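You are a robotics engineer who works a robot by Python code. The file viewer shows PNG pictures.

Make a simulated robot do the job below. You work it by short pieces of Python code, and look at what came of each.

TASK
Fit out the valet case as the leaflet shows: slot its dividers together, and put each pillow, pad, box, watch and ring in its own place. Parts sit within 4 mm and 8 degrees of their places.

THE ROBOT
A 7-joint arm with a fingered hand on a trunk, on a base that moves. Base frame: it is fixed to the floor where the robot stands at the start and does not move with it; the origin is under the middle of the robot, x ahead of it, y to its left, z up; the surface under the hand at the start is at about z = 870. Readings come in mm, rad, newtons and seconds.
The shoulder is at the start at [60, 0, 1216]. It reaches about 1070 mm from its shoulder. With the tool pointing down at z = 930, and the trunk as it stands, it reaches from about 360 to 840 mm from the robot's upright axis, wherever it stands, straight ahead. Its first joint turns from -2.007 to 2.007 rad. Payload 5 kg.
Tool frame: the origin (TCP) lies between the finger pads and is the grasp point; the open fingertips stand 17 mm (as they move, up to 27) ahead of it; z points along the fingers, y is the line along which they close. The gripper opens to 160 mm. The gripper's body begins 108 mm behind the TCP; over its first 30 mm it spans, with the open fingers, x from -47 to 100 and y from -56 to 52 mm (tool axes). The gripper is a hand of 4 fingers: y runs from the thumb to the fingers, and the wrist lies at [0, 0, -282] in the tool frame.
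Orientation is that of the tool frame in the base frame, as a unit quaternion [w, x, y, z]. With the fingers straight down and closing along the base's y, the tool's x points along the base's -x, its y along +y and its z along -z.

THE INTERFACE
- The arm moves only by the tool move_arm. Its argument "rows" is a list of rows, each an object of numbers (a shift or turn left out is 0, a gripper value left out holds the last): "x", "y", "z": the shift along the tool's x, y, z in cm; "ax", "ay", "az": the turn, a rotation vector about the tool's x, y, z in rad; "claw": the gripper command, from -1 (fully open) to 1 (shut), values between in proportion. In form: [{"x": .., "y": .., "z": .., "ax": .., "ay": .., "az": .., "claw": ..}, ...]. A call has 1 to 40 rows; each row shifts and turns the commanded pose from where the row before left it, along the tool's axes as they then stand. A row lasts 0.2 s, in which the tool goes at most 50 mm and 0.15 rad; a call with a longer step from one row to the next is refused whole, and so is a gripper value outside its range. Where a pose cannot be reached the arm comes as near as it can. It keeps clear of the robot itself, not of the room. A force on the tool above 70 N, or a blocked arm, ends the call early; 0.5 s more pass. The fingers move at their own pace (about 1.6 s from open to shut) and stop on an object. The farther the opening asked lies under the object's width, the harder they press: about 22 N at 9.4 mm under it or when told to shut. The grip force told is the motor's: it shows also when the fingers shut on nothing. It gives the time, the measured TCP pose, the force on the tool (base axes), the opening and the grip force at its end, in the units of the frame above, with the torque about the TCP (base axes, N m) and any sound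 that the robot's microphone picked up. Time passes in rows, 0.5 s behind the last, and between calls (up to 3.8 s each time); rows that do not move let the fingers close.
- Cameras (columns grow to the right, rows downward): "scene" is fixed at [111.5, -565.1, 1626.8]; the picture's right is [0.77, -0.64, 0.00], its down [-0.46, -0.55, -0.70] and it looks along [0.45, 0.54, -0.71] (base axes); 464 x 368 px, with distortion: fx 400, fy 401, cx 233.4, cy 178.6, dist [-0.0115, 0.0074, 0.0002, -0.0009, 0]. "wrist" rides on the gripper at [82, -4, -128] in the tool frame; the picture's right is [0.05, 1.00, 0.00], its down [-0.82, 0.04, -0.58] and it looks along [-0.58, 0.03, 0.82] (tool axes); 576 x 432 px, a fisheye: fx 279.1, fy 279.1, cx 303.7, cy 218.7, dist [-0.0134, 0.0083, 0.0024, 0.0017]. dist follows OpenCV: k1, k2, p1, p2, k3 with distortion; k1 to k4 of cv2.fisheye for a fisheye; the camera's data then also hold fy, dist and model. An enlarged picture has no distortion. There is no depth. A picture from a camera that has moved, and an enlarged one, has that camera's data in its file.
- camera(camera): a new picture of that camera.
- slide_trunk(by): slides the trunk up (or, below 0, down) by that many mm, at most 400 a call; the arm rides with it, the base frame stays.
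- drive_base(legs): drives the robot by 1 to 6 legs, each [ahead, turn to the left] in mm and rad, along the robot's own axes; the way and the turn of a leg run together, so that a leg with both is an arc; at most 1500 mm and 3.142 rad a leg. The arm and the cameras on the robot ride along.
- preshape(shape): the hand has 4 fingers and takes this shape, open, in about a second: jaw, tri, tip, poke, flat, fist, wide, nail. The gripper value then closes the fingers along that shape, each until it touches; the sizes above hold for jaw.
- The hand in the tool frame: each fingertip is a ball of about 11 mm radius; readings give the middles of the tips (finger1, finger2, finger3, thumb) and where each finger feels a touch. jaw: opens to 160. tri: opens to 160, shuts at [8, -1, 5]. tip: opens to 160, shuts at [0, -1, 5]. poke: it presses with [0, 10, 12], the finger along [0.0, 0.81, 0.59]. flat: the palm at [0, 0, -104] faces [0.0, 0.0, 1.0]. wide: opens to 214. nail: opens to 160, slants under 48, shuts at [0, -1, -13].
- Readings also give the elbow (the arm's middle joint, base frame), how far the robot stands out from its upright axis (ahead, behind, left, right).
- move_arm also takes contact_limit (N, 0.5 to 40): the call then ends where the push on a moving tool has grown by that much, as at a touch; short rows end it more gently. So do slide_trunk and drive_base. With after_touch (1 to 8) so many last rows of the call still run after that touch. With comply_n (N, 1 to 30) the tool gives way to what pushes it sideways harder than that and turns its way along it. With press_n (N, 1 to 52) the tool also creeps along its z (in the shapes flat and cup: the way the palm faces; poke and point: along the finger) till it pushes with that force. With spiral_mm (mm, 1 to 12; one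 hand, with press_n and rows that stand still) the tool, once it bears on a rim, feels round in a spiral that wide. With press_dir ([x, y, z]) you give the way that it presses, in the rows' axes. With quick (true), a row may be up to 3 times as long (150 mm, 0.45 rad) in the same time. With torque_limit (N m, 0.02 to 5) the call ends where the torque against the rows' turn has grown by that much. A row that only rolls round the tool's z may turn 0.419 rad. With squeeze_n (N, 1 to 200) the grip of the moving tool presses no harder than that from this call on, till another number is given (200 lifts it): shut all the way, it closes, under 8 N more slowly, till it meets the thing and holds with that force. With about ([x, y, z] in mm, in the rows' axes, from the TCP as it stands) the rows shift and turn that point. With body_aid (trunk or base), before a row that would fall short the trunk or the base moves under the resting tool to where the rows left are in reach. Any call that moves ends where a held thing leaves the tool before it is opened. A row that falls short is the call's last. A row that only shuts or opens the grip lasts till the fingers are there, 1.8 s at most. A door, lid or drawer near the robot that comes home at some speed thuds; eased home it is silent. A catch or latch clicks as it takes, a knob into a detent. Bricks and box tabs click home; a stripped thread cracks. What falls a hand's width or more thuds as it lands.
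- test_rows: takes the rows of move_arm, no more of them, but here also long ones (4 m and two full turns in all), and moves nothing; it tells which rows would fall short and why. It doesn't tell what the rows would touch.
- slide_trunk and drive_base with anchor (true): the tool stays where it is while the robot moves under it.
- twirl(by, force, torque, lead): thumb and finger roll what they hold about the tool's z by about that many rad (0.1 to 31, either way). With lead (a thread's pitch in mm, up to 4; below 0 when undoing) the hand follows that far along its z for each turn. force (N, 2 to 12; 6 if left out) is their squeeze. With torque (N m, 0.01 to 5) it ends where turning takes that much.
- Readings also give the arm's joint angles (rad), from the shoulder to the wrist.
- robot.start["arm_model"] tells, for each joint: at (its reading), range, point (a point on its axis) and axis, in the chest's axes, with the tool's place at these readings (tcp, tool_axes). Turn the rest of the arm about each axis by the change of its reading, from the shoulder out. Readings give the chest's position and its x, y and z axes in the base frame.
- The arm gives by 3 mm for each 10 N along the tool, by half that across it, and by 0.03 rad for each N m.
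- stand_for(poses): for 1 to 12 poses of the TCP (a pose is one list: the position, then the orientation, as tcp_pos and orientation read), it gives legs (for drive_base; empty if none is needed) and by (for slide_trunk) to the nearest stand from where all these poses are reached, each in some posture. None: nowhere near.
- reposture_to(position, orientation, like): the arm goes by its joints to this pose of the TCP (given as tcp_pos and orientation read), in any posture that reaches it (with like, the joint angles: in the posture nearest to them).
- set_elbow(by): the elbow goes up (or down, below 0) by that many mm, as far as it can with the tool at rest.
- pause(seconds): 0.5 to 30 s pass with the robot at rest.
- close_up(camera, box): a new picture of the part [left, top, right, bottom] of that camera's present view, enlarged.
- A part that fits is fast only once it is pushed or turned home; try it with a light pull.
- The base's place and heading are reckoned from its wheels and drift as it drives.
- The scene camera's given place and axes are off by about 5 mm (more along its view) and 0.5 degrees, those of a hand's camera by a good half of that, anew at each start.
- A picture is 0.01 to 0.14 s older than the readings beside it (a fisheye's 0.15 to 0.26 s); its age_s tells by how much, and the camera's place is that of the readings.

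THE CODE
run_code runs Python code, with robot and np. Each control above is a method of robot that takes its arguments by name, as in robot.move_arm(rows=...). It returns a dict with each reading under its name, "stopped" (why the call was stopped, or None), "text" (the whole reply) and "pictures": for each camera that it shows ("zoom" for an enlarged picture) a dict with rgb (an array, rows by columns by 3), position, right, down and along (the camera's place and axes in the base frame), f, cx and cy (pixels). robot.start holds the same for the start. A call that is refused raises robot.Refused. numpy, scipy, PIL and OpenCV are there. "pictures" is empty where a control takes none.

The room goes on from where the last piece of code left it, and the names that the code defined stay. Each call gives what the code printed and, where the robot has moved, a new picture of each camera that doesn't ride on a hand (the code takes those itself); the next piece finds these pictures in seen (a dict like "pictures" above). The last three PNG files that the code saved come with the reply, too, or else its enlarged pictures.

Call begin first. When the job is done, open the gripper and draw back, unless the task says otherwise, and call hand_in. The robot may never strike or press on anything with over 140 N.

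Request:
begin()

```text
The code runs in /workdir/runs/start0.
clock: 0.0
tcp_pos: [513.6, 112.7, 1154.9]
orientation: [0.0, 0.001, 1.0, 0.0]
wrist_force: [0.0, 0.3, 0.2]
moment: [-0.01, 0.0, 0.0]
width: 159.8
grasp_force: 0.0
shape: jaw
fingertips: [[30.0, 89.4, 7.4], [0.1, 90.5, 6.6], [-30.0, 90.6, 6.8], [-0.4, -92.1, 3.8]]
joint angles: [-0.101, 0.168, 0.157, 1.906, -0.379, 1.258, -1.649]
elbow: [163.2, 17.7, 1589.8]
trunk travel left (down, up): [-825.0, 165.0]
robot x, y, heading: [1.6, 2.1, -0.002]
stands out: [568.0, 302.0, 345.0, 345.0]
chest position: [1.1, 0.8, 1217.1]
chest axes: [[1.0, 0.0, 0.0], [0.0, 1.0, -0.0001], [0.0, 0.0001, 1.0]]
at 0 s; pictures: scene
```

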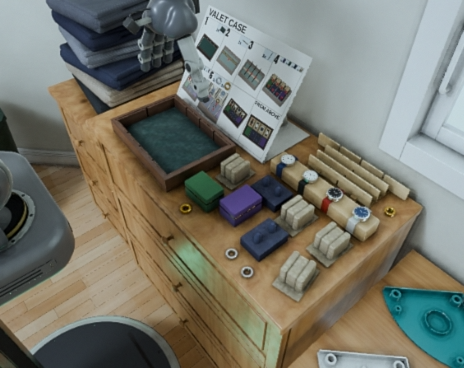

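```python
from PIL import Image
import json
def save(p,name,scale=1):
    im=Image.fromarray(np.asarray(p['rgb']).astype(np.uint8))
    if scale!=1: im=im.resize((int(im.width*scale),int(im.height*scale)),Image.LANCZOS)
    im.save(name)
print(robot.start.keys())
print(robot.start['arm_model'])
r=robot.camera(camera='wrist'); print(r['text']); save(r['pictures']['wrist'],'w.png',2)
print({k:v for k,v in r['pictures']['wrist'].items() if k!='rgb'})
r=robot.close_up(camera='scene',box=[170,0,320,165]); print(r['text']); save(r['pictures']['zoom'],'a.png')
print({k:(v if k!='rgb' else v.shape) for k,v in r['pictures']['zoom'].items()})
r=robot.close_up(camera='scene',box=[170,120,430,320]); save(r['pictures']['zoom'],'b.png')
```

```text
dict_keys(['stopped', 'text', 'clock', 'tcp_pos', 'orientation', 'wrist_force', 'moment', 'width', 'grasp_force', 'shape', 'fingertips', 'joint angles', 'elbow', 'trunk travel left (down, up)', 'robot x, y, heading', 'stands out', 'chest position', 'chest axes', 'pictures', 'arm_model'])
{'at': [-0.10105, 0.16842, 0.15743, 1.9059, -0.37926, 1.25856, -1.64934], 'range': [[-1.95477, 1.95477], [-0.31416, 2.70526], [-2.56563, 2.56563], [0.03491, 2.56563], [-2.86234, 2.86234], [-2.86234, 2.86234], [-3.00197, 3.00197]], 'point': [[60.0, -0.1, -99.9], [60.0, -0.1, 0.1], [79.3, 1.8, 114.5], [162.1, 16.4, 374.9], [287.1, 49.9, 349.2], [513.0, 112.6, 220.7], [513.0, 112.6, 150.7]], 'axis': [[0.0, 0.0001, -1.0], [-0.1009, 0.9949, 0.0001], [0.1667, 0.0168, 0.9859], [-0.2534, 0.967, 0.0263], [0.8451, 0.2345, -0.4805], [0.0679, 0.8632, -0.5002], [0.0, 0.0, -1.0]], 'slides': [False, False, False, False, False, False, False], 'tcp': [513.0, 112.6, -61.0], 'tool_axes': [[-1.0, 0.0, 0.0], [0.0, 1.0, 0.0], [0.0, 0.0, -1.0]]}
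taken
{'position': array([ 430.8,  109.3, 1283.1]), 'right': array([-0.0526,  0.9987, -0.001 ]), 'down': array([0.815 , 0.0435, 0.5778]), 'along': array([ 0.5771,  0.0295, -0.8161]), 'f': 279.1, 'cx': 303.7, 'cy': 218.7, 'fy': 279.1, 'dist': array([-0.0134,  0.0083,  0.0024,  0.0017]), 'model': 'fisheye', 'age_s': 0.187}
2.26 times; it has an f, cx and cy of its own
{'position': array([ 111.5, -565.1, 1626.8]), 'right': array([ 0.771 , -0.6369,  0.    ]), 'down': array([-0.4552, -0.551 , -0.6994]), 'along': array([ 0.4455,  0.5392, -0.7147]), 'f': 905.5, 'cx': 205.3, 'cy': 404.5, 'age_s': 0.036, 'rgb': (374, 464, 3)}
at 0 s; pictures: w.png, a.png, b.png
```

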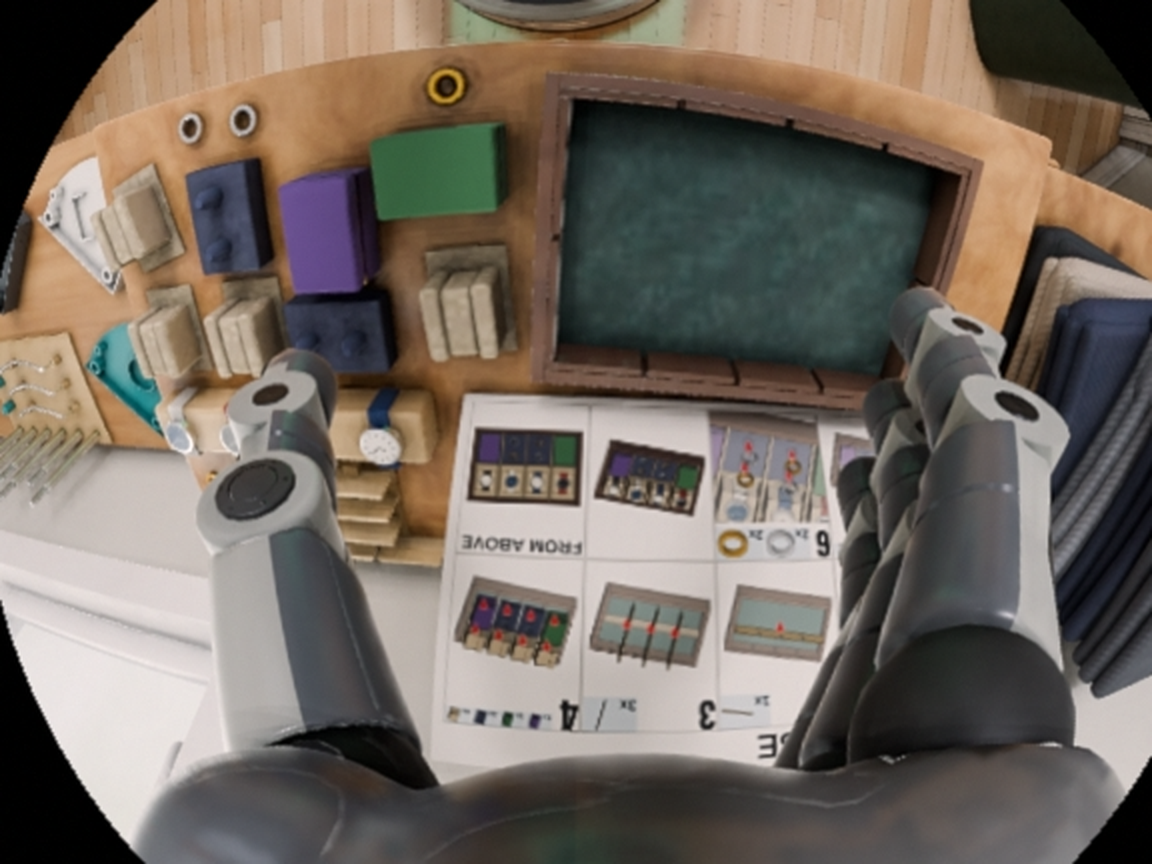

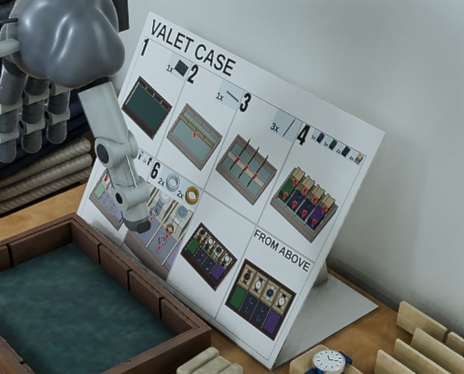

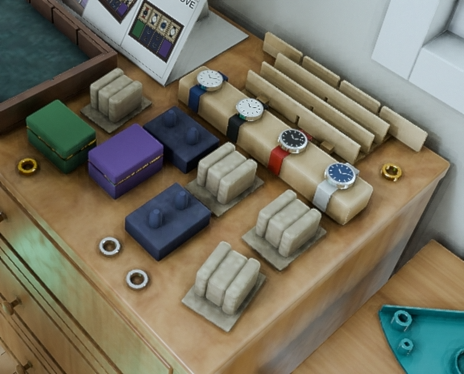

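```python
def zoom(cam,box,name,rot=False,scale=2):
    r=robot.close_up(camera=cam,box=box); p=r['pictures']['zoom']
    im=Image.fromarray(np.asarray(p['rgb']).astype(np.uint8))
    if rot: im=im.rotate(180)
    im=im.resize((int(im.width*scale),int(im.height*scale)),Image.LANCZOS); im.save(name); return p
p=zoom('wrist',[225,200,325,280],'a.png',True)
p=zoom('wrist',[330,200,430,290],'b.png',True)
p=zoom('wrist',[215,275,365,385],'c.png',True)
```

```text
at 0 s; pictures: a.png, b.png, c.png
```

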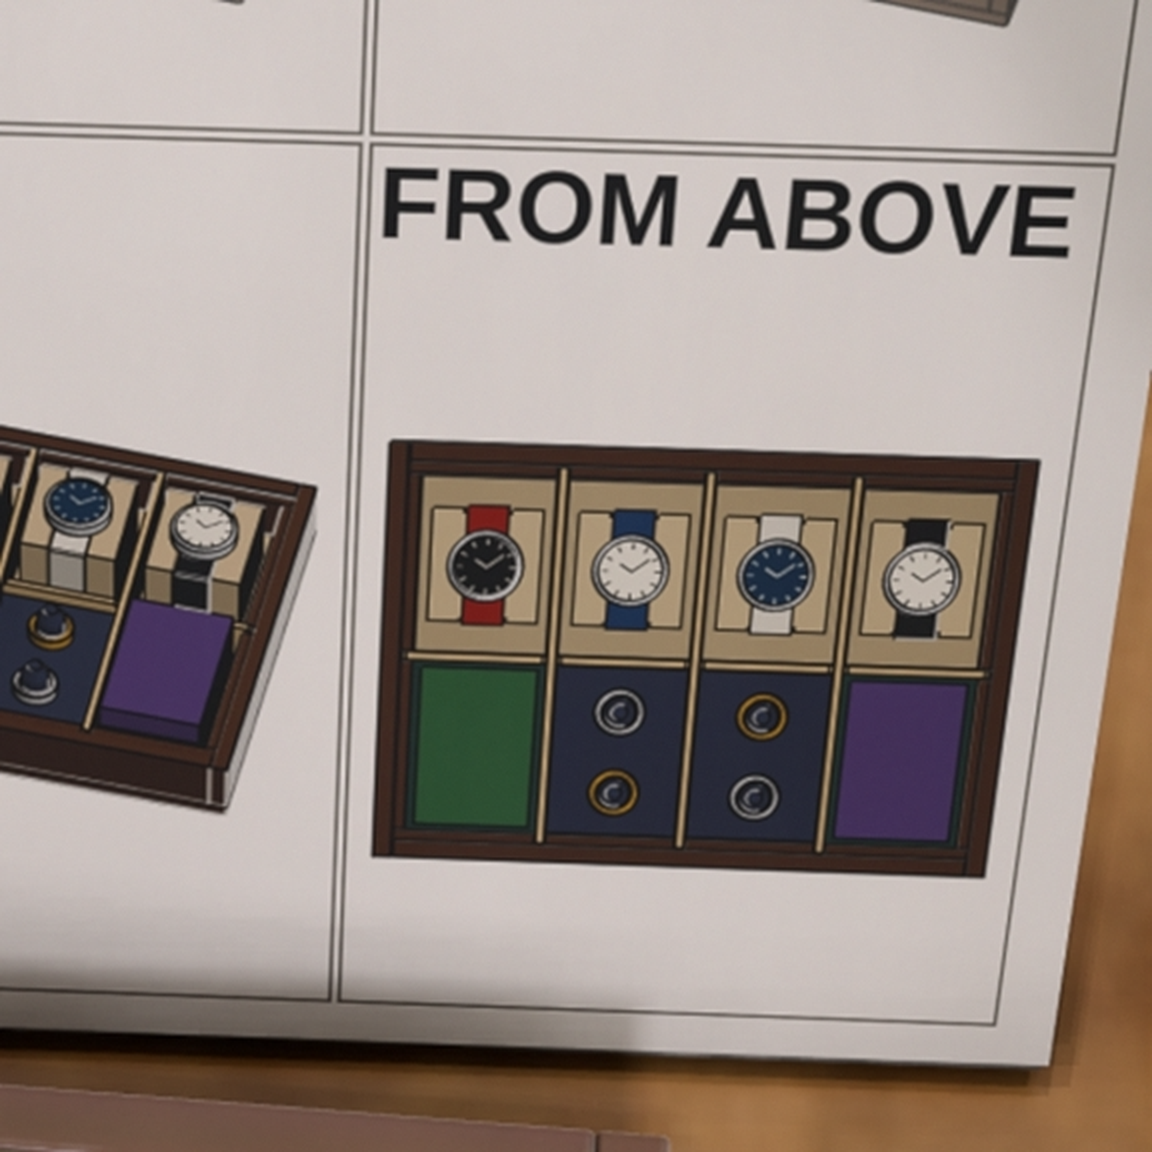

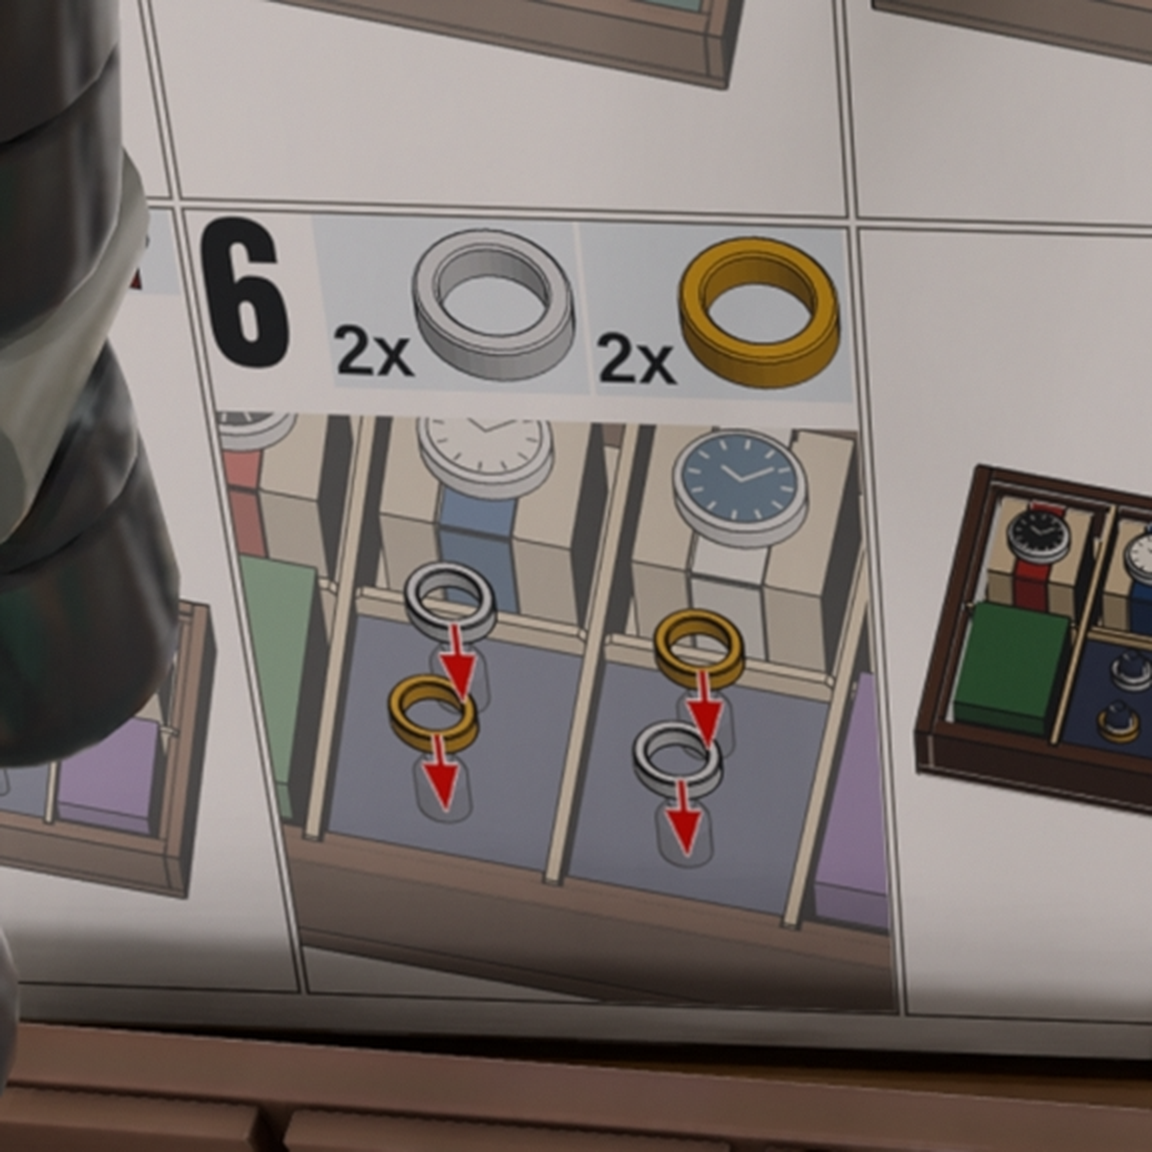

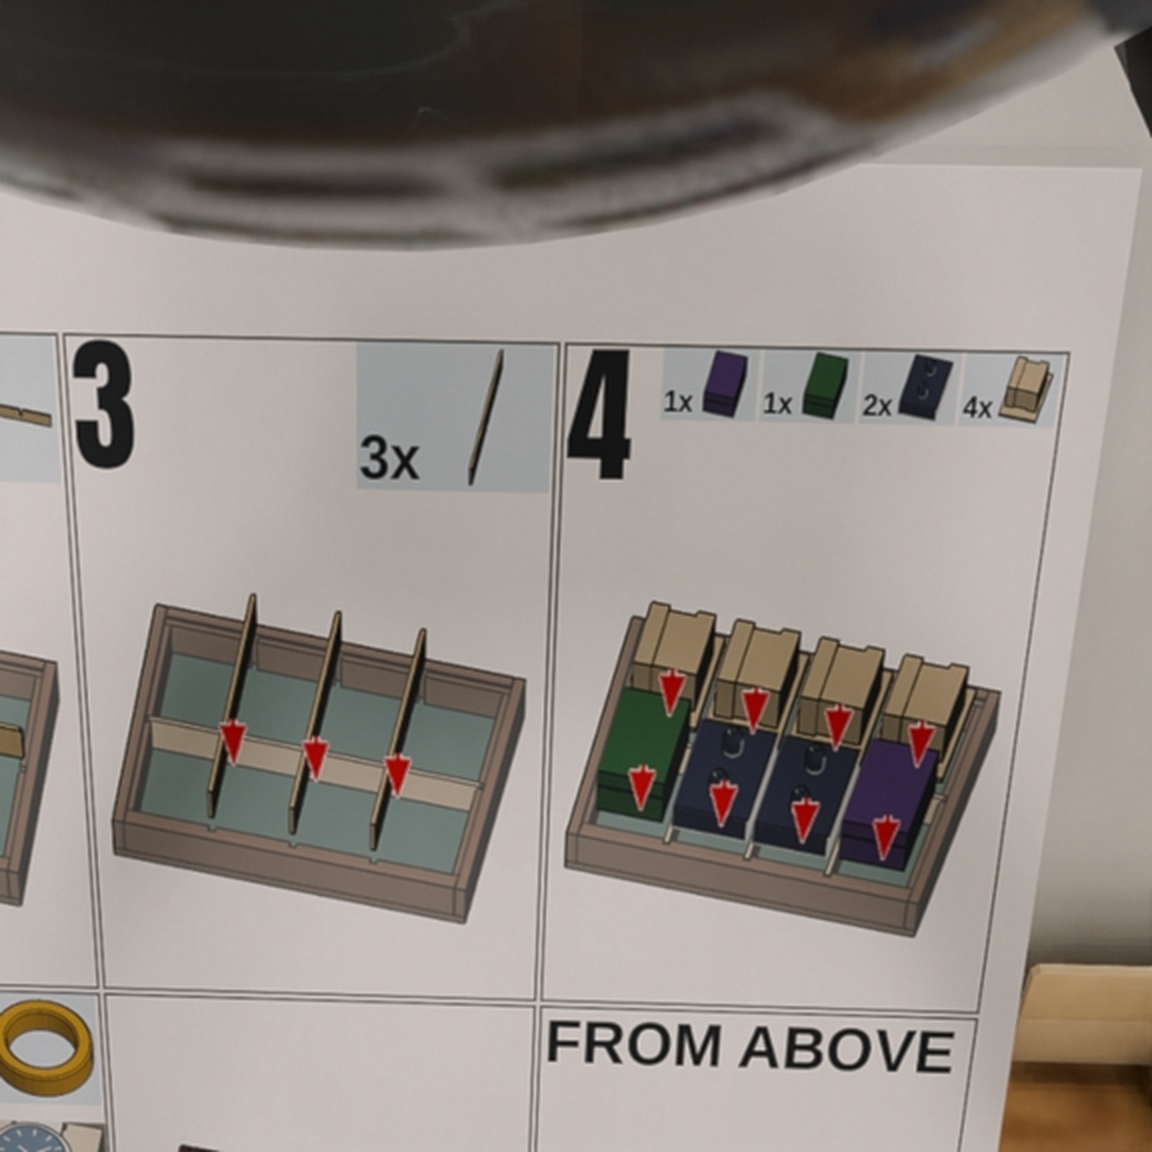

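```python
import cv2
from scipy.spatial.transform import Rotation as Rot
def q2R(q): return Rot.from_quat([q[1],q[2],q[3],q[0]]).as_matrix()
def R2q(R):
    q=Rot.from_matrix(R).as_quat(); return [float(q[3]),float(q[0]),float(q[1]),float(q[2])]
def ray(p,u,v):
    if p.get('model')=='fisheye':
        K=np.array([[p['f'],0,p['cx']],[0,p.get('fy',p['f']),p['cy']],[0,0,1.]])
        x,y=cv2.fisheye.undistortPoints(np.array([[[u,v]]],float),K,np.array(p['dist'],float))[0,0]
    elif 'dist' in p and p['dist'] is not None:
        K=np.array([[p['f'],0,p['cx']],[0,p.get('fy',p['f']),p['cy']],[0,0,1.]])
        x,y=cv2.undistortPoints(np.array([[[u,v]]],float),K,np.array(p['dist'],float))[0,0]
    else:
        x=(u-p['cx'])/p['f']; y=(v-p['cy'])/p['f']
    d=x*np.array(p['right'])+y*np.array(p['down'])+np.array(p['along'])
    return np.array(p['position'],float),d/np.linalg.norm(d)
def onz(p,u,v,z):
    o,d=ray(p,u,v); return o+d*(z-o[2])/d[2]
def proj(p,P):
    P=np.atleast_2d(np.array(P,float))-np.array(p['position'])
    c=np.stack([P@np.array(p['right']),P@np.array(p['down']),P@np.array(p['along'])],1)
    if p.get('model')=='fisheye':
        r=np.hypot(c[:,0],c[:,1]); th=np.arctan2(r,c[:,2]); k=p['dist']
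        td=th*(1+k[0]*th**2+k[1]*th**4+k[2]*th**6+k[3]*th**8)
        s=td/np.maximum(r,1e-9)
        return np.stack([p['cx']+p['f']*c[:,0]*s,p['cy']+p.get('fy',p['f'])*c[:,1]*s],1)
    x=c[:,0]/c[:,2]; y=c[:,1]/c[:,2]
    if 'dist' in p and p['dist'] is not None:
        k1,k2,p1,p2,k3=p['dist']; r2=x*x+y*y; f=1+k1*r2+k2*r2*r2+k3*r2**3
        x,y=x*f+2*p1*x*y+p2*(r2+2*x*x), y*f+p1*(r2+2*y*y)+2*p2*x*y
    return np.stack([p['cx']+p['f']*x,p['cy']+p.get('fy',p['f'])*y],1)
def tri(rays):
    A=np.zeros((3,3)); b=np.zeros(3)
    for o,d in rays:
        M=np.eye(3)-np.outer(d,d); A+=M; b+=M@o
    P=np.linalg.solve(A,b)
    return P,[round(float(np.linalg.norm(np.cross(P-o,d))),2) for o,d in rays]
np.set_printoptions(precision=2,suppress=True,linewidth=160)
W0=robot.camera(camera='wrist')['pictures']['wrist']
S0=robot.start['pictures']['scene']
print({k:v for k,v in S0.items() if k!='rgb'})
p=zoom('wrist',[340,275,440,385],'a.png',True,1.5)
p=zoom('wrist',[50,30,280,210],'b.png',True,2)
p=zoom('wrist',[255,20,500,220],'c.png',True,2)
```

```text
{'position': array([ 111.5, -565.1, 1626.8]), 'right': array([ 0.77, -0.64,  0.  ]), 'down': array([-0.46, -0.55, -0.7 ]), 'along': array([ 0.45,  0.54, -0.71]), 'f': 400.0, 'cx': 233.4, 'cy': 178.6, 'fy': 401.0, 'dist': array([-0.01,  0.01,  0.  , -0.  ,  0.  ]), 'model': 'radial', 'age_s': 0.036}
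at 0 s; pictures: a.png, b.png, c.png
```

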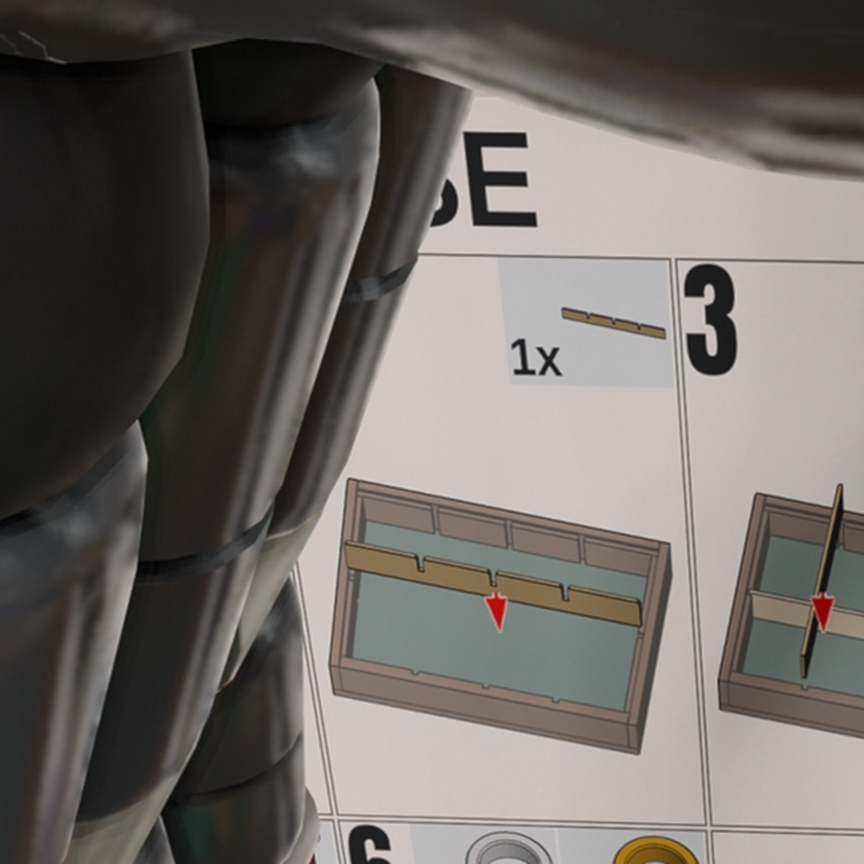

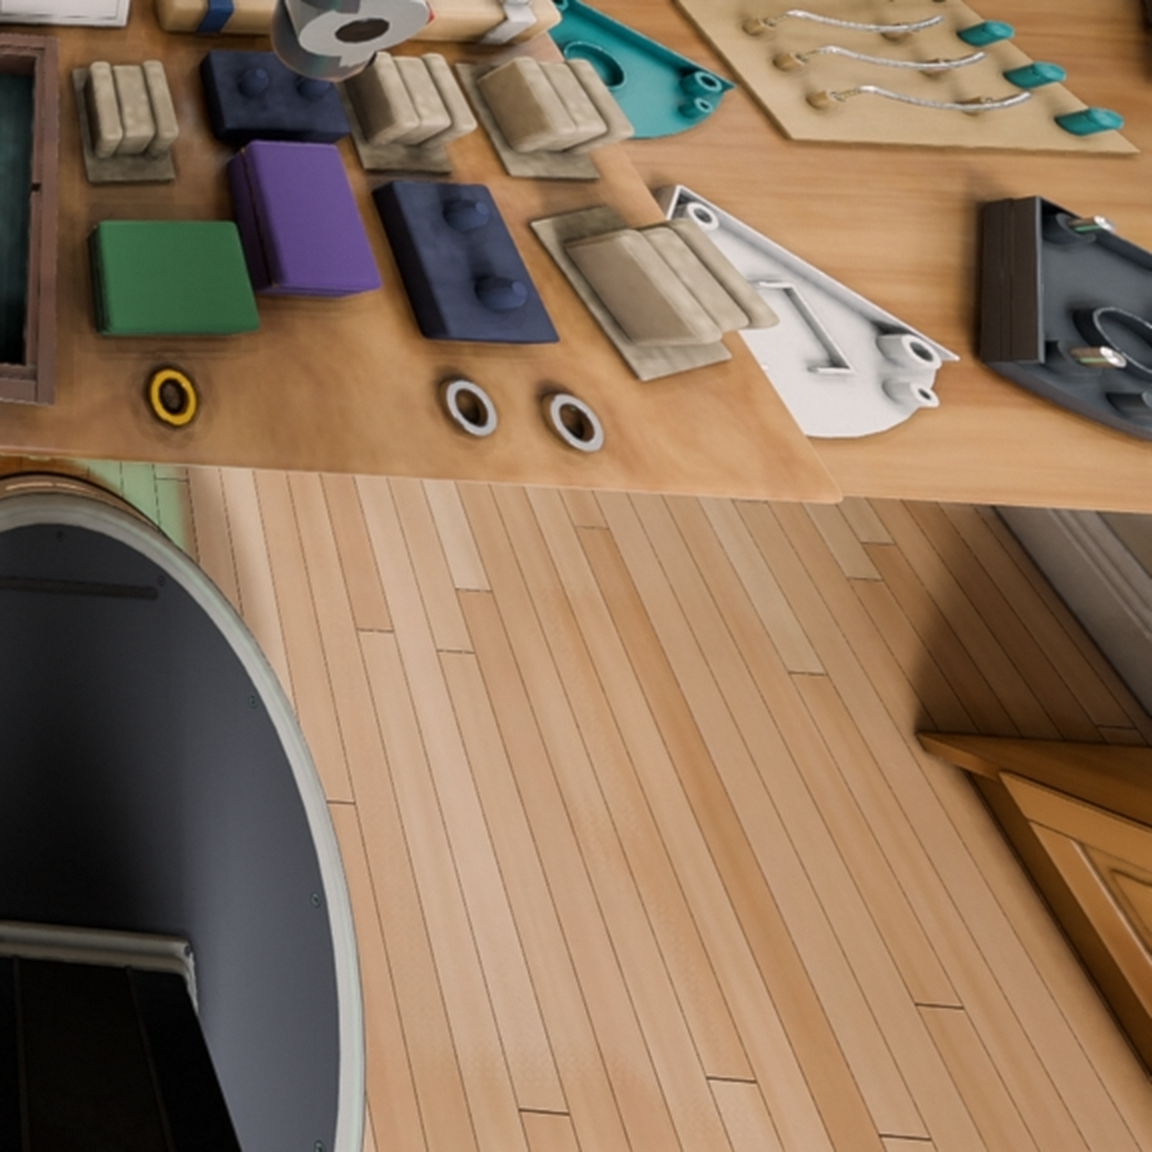

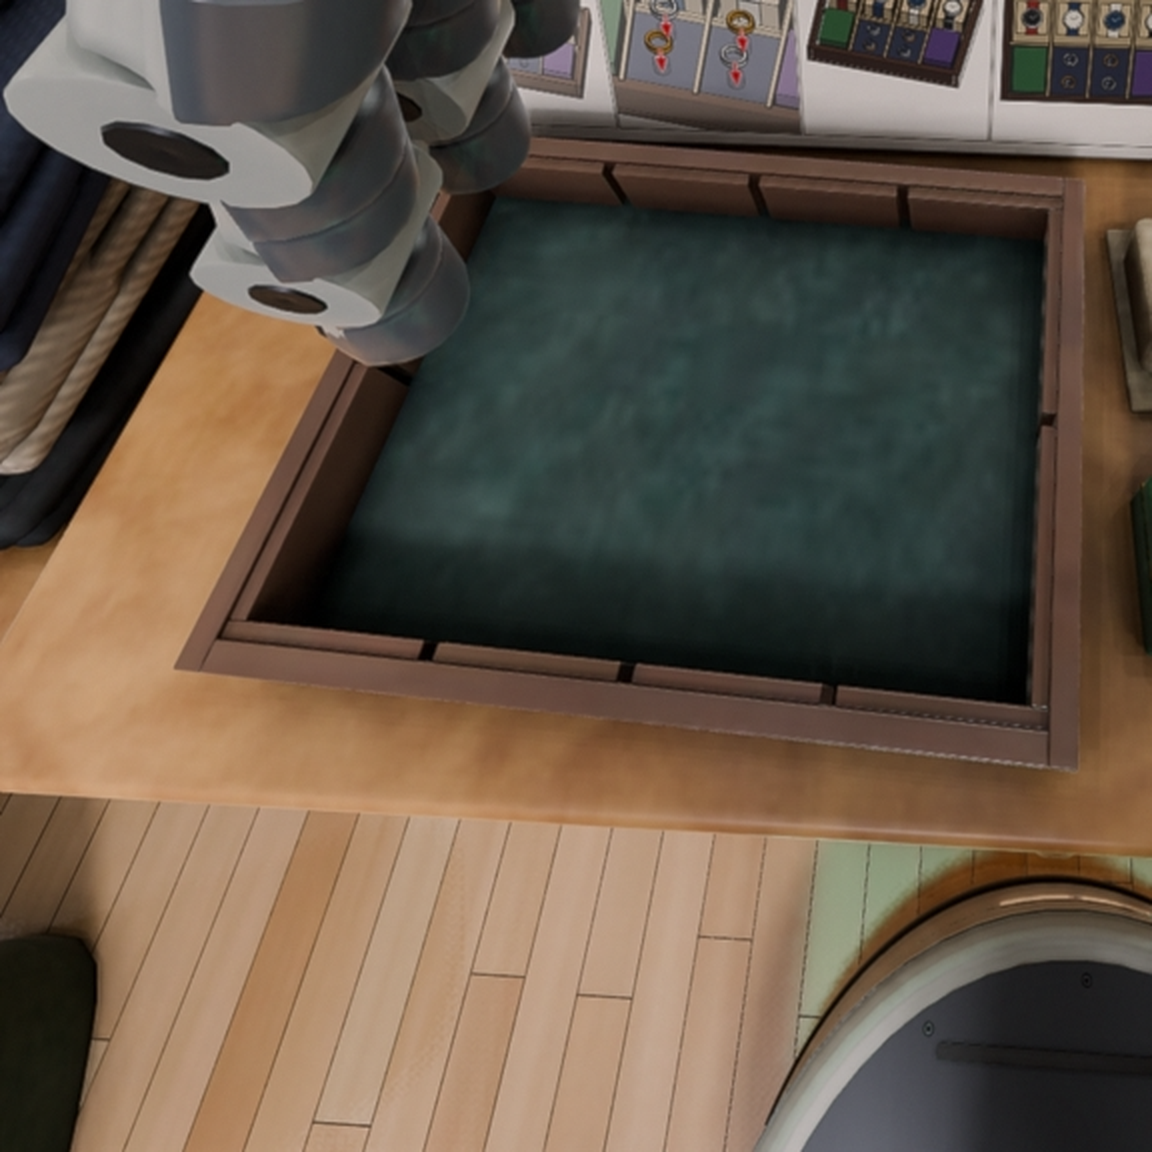

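```python
ST={'r':robot.start}
def upd(r):
    if 'tcp_pos' in r: ST['r']=r
    return r
def pose():
    r=ST['r']; return np.array(r['tcp_pos'],float),q2R(r['orientation'])
def Rdown(yaw=0.):
    # yaw (deg) about base z from the start orientation (tool y along +y)
    return Rot.from_euler('z',yaw,degrees=True).as_matrix()@np.diag([-1.,1,-1])
def mkrows(p0,R0,p1,R1,step=40.,astep=0.12,n=None):
    rv=Rot.from_matrix(R0.T@R1).as_rotvec()
    d=np.array(p1,float)-p0
    if n is None: n=max(1,int(np.ceil(max(np.linalg.norm(d)/step,np.linalg.norm(rv)/astep))))
    rows=[];R=R0.copy(); dR=Rot.from_rotvec(rv/n).as_matrix()
    for i in range(n):
        s=R.T@(d/n)/10.
        rows.append(dict(x=float(s[0]),y=float(s[1]),z=float(s[2]),ax=float(rv[0]/n),ay=float(rv[1]/n),az=float(rv[2]/n)))
        R=R@dR
    return rows
def brief(r,tag=''):
    R=q2R(r['orientation']); 
    yaw=np.degrees(np.arctan2(-R[0,1],R[1,1])); tilt=np.degrees(np.arccos(np.clip(-R[2,2],-1,1)))
    print(tag,'t',r['clock'],'p',r['tcp_pos'],'yaw %.2f tilt %.2f'%(yaw,tilt),'F',r['wrist_force'],'M',r.get('moment'),'w',r['width'],'g',r['grasp_force'],('STOP '+str(r['stopped'])) if r['stopped'] else '')
def goto(p1=None,R1=None,claw=None,step=40.,astep=0.12,quiet=False,tail=0,**kw):
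    p0,R0=pose()
    if p1 is None: p1=p0
    if R1 is None: R1=R0
    rows=mkrows(p0,R0,p1,R1,step,astep)
    if claw is not None: rows[0]['claw']=float(claw)
    rows+= [dict(x=0.) for _ in range(tail)]
    while rows:
        r=upd(robot.move_arm(rows=rows[:40],**kw)); rows=rows[40:]
        if r['stopped']: break
    if not quiet or r['stopped']: brief(r)
    return r
def wcam():
    return robot.camera(camera='wrist')['pictures']['wrist']
for n,(u,v) in dict(c1=(548/2,72/2),c2=(984/2,160/2),c3=(531/2,381/2)).items(): print(n,onz(W0,u,v,910))
for n,(u,v) in dict(c1=(464/2,394/2),edge=(600/2,44/2),corner=(100/2,126/2)).items(): print(n,onz(W0,u,v,870))
r=goto([513,-100,1155],Rdown(0)); print(r['text'])
W1=wcam(); save(W1,'w.png',2)
```

```text
c1 [416.57  70.89 910.  ]
c2 [427.39 389.1  910.  ]
c3 [644.52  61.11 910.  ]
c1 [682.88  -4.35 870.  ]
edge [393.15 101.8  870.  ]
corner [ 397.06 -360.7   870.  ]
 t 1.7 p [512.7, -102.3, 1154.2] yaw -0.00 tilt 0.23 F [0.2, 0.2, 0.1] M [0.03, -0.01, -0.02] w 159.8 g 0.0 
clock: 1.7
tcp_pos: [512.7, -102.3, 1154.2]
orientation: [0.0, 0.0, 1.0, 0.002]
wrist_force: [0.2, 0.2, 0.1]
moment: [0.03, -0.01, -0.02]
width: 159.8
grasp_force: 0.0
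shape: jaw
fingertips: [[29.8, 90.5, 5.5], [-0.5, 89.5, 6.0], [-29.7, 90.1, 6.1], [-0.4, -92.1, 3.8]]
joint angles: [0.199, 0.159, -0.028, 1.915, -0.34, 1.258, -2.15]
elbow: [157.4, -21.3, 1593.5]
joints allow a turn about the tool's z of: [5.236, -0.873]
trunk travel left (down, up): [-825.0, 165.0]
robot x, y, heading: [1.6, 2.1, -0.002]
stands out: [577.0, 302.0, 345.0, 345.0]
chest position: [1.2, 0.9, 1217.1]
chest axes: [[1.0, 0.0, -0.0001], [0.0, 1.0, -0.0002], [0.0001, 0.0002, 1.0]]
at 2 s; pictures: scene, w.png
```

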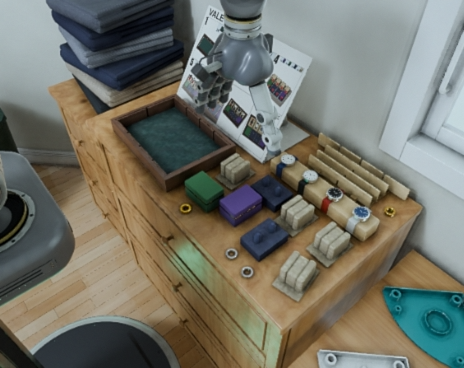

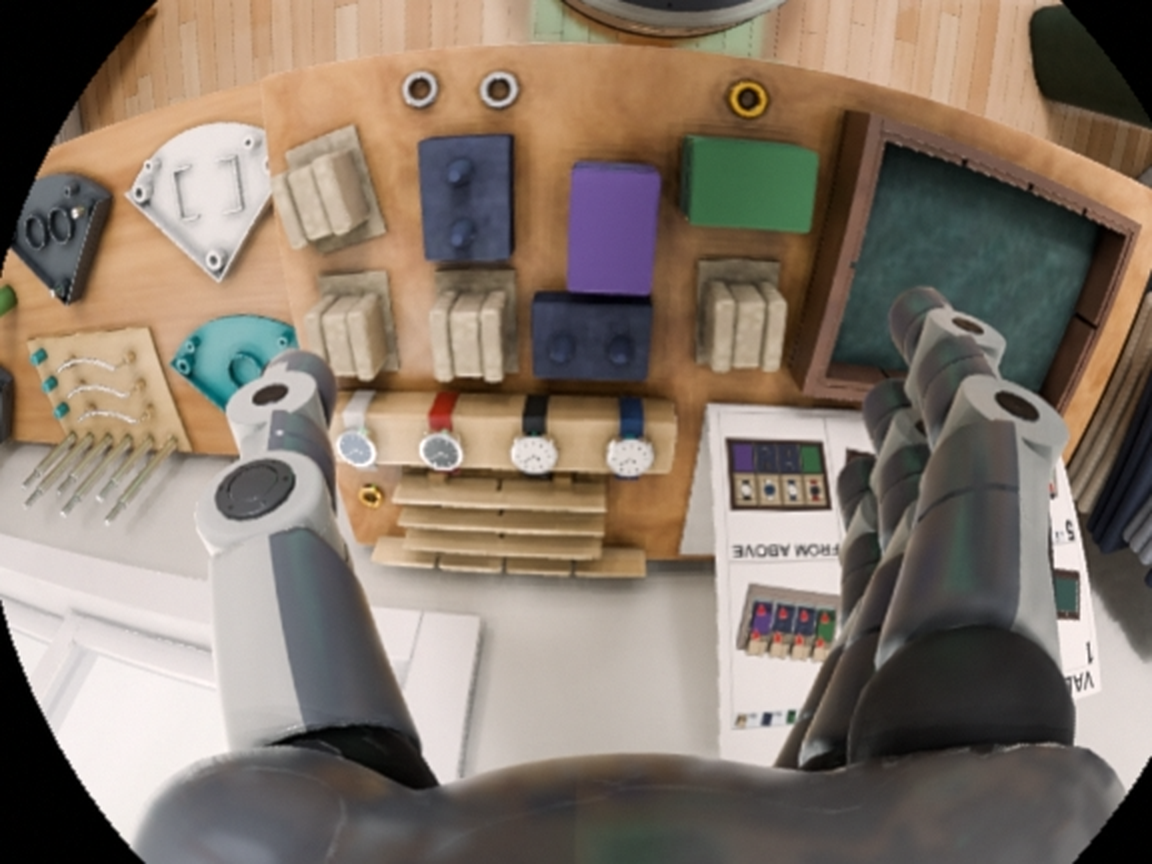

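```python
p=zoom('wrist',[160,180,350,300],'a.png',True,2)
p=zoom('scene',[300,120,430,230],'b.png',False,2.4)
r=goto([560,-200,1155],Rdown(0))
p=zoom('scene',[175,20,265,125],'c.png',False,2.2)
W2=wcam()
```

```text
t 2.8 p [561.5, -198.7, 1157.0] yaw -0.00 tilt 0.26 F [-0.6, 0.6, -0.8] M [-0.01, -0.01, 0.0] w 159.8 g 0.1
at 3 s; pictures: scene, a.png, b.png, c.png
```

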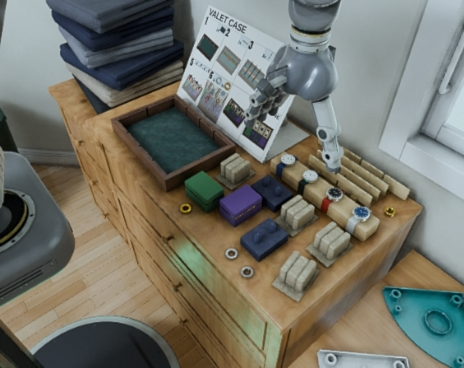

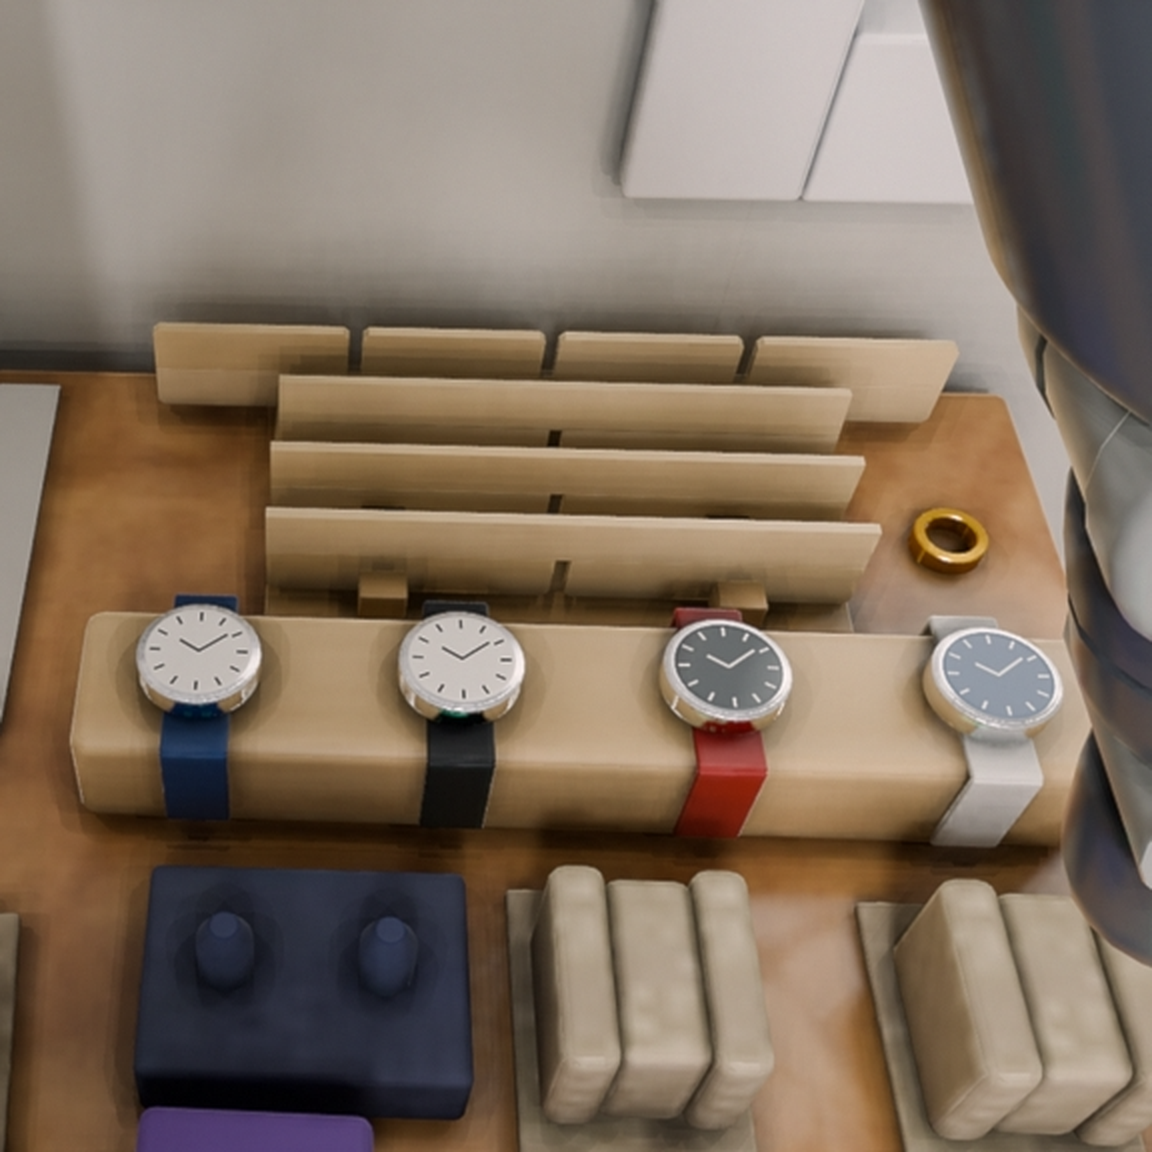

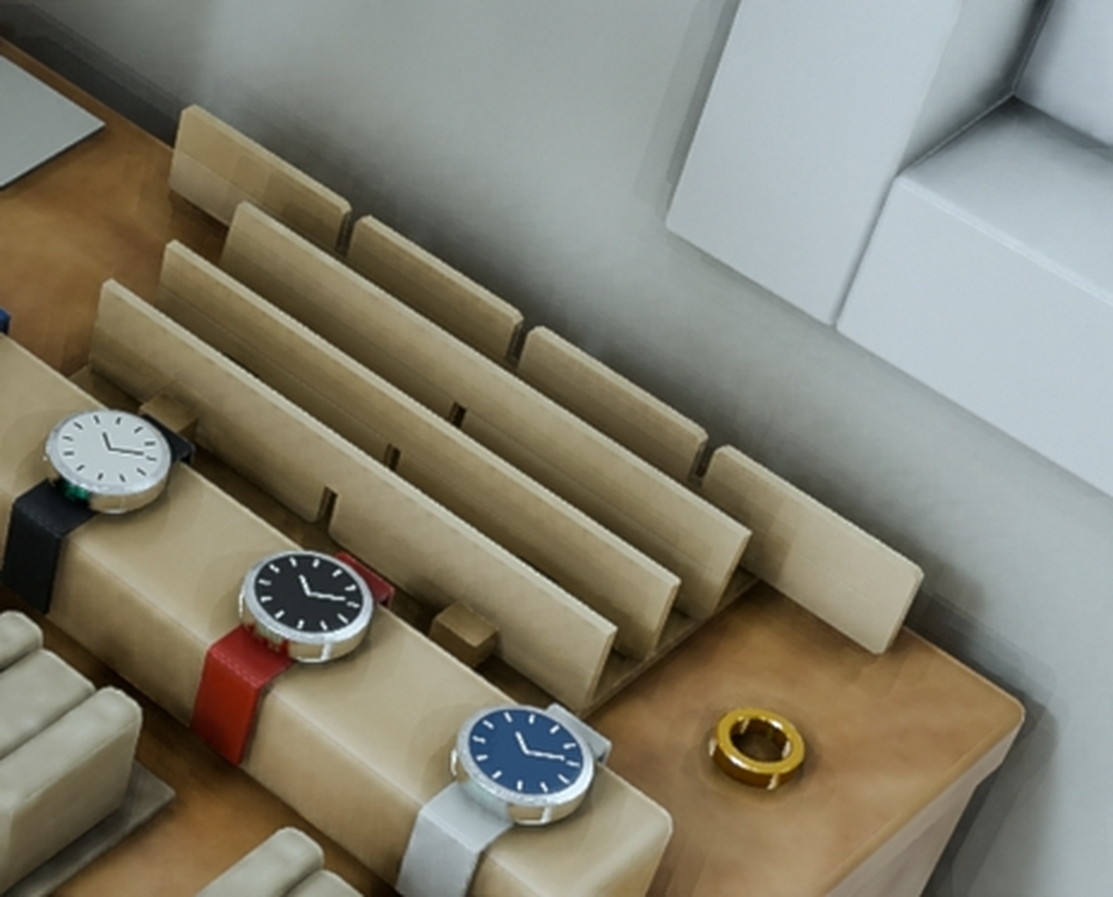

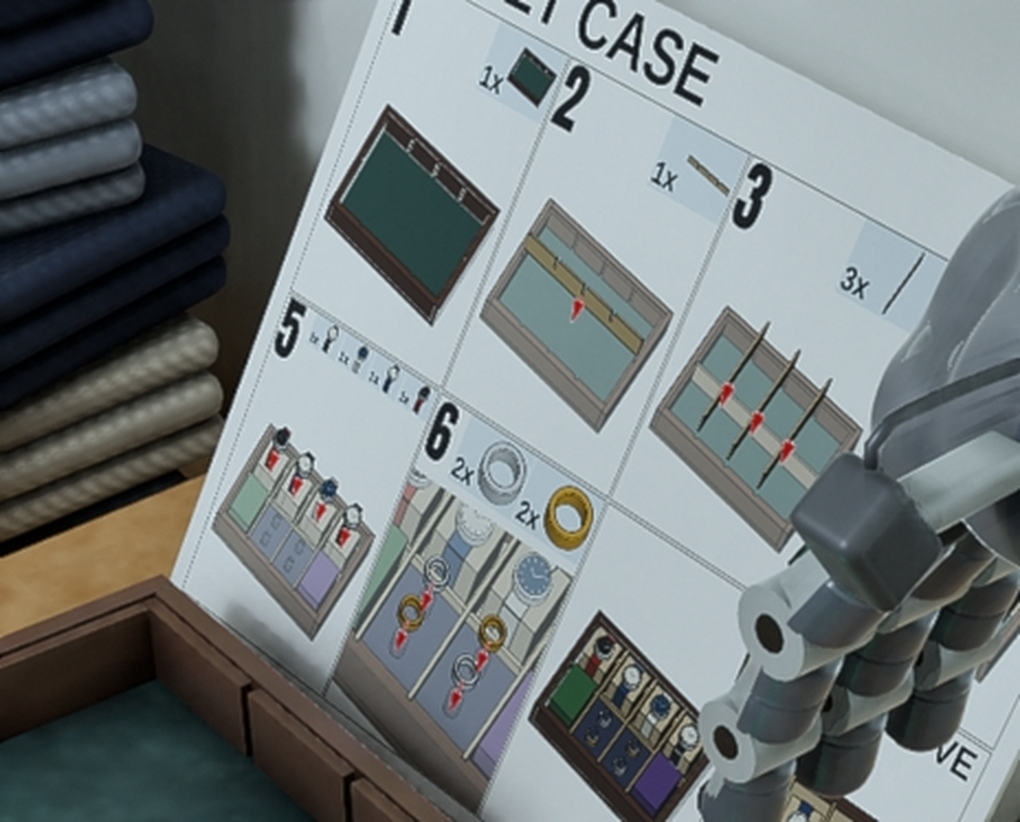

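```python
r=upd(robot.pause(seconds=1)); brief(r)
r=robot.camera(camera='wrist'); print(r.keys()); W2=r['pictures']['wrist']; print(W2['position'],W2['along'].tolist())
save(W2,'w.png',2)
p=zoom('wrist',[200,120,420,300],'a.png',False,2); Z2=p
print({k:v for k,v in p.items() if k!='rgb'})
p=zoom('scene',[175,160,300,240],'b.png',False,2.4)
```

```text
t 3.8 p [560.3, -197.6, 1156.4] yaw -0.00 tilt 0.00 F [0.1, -1.1, 0.5] M [0.0, 0.01, 0.0] w 159.8 g 0.1 
dict_keys(['stopped', 'text', 'taken', 'pictures'])
[ 479.8 -202.2 1284.5] [0.5776, 0.0305, -0.8158]
{'position': array([ 479.8, -202.2, 1284.5]), 'right': array([-0.05,  1.  , -0.  ]), 'down': array([0.81, 0.04, 0.58]), 'along': array([ 0.58,  0.03, -0.82]), 'f': 658.3, 'cx': 269.2, 'cy': 312.5, 'age_s': 0.162}
at 4 s; pictures: scene, w.png, a.png, b.png
```

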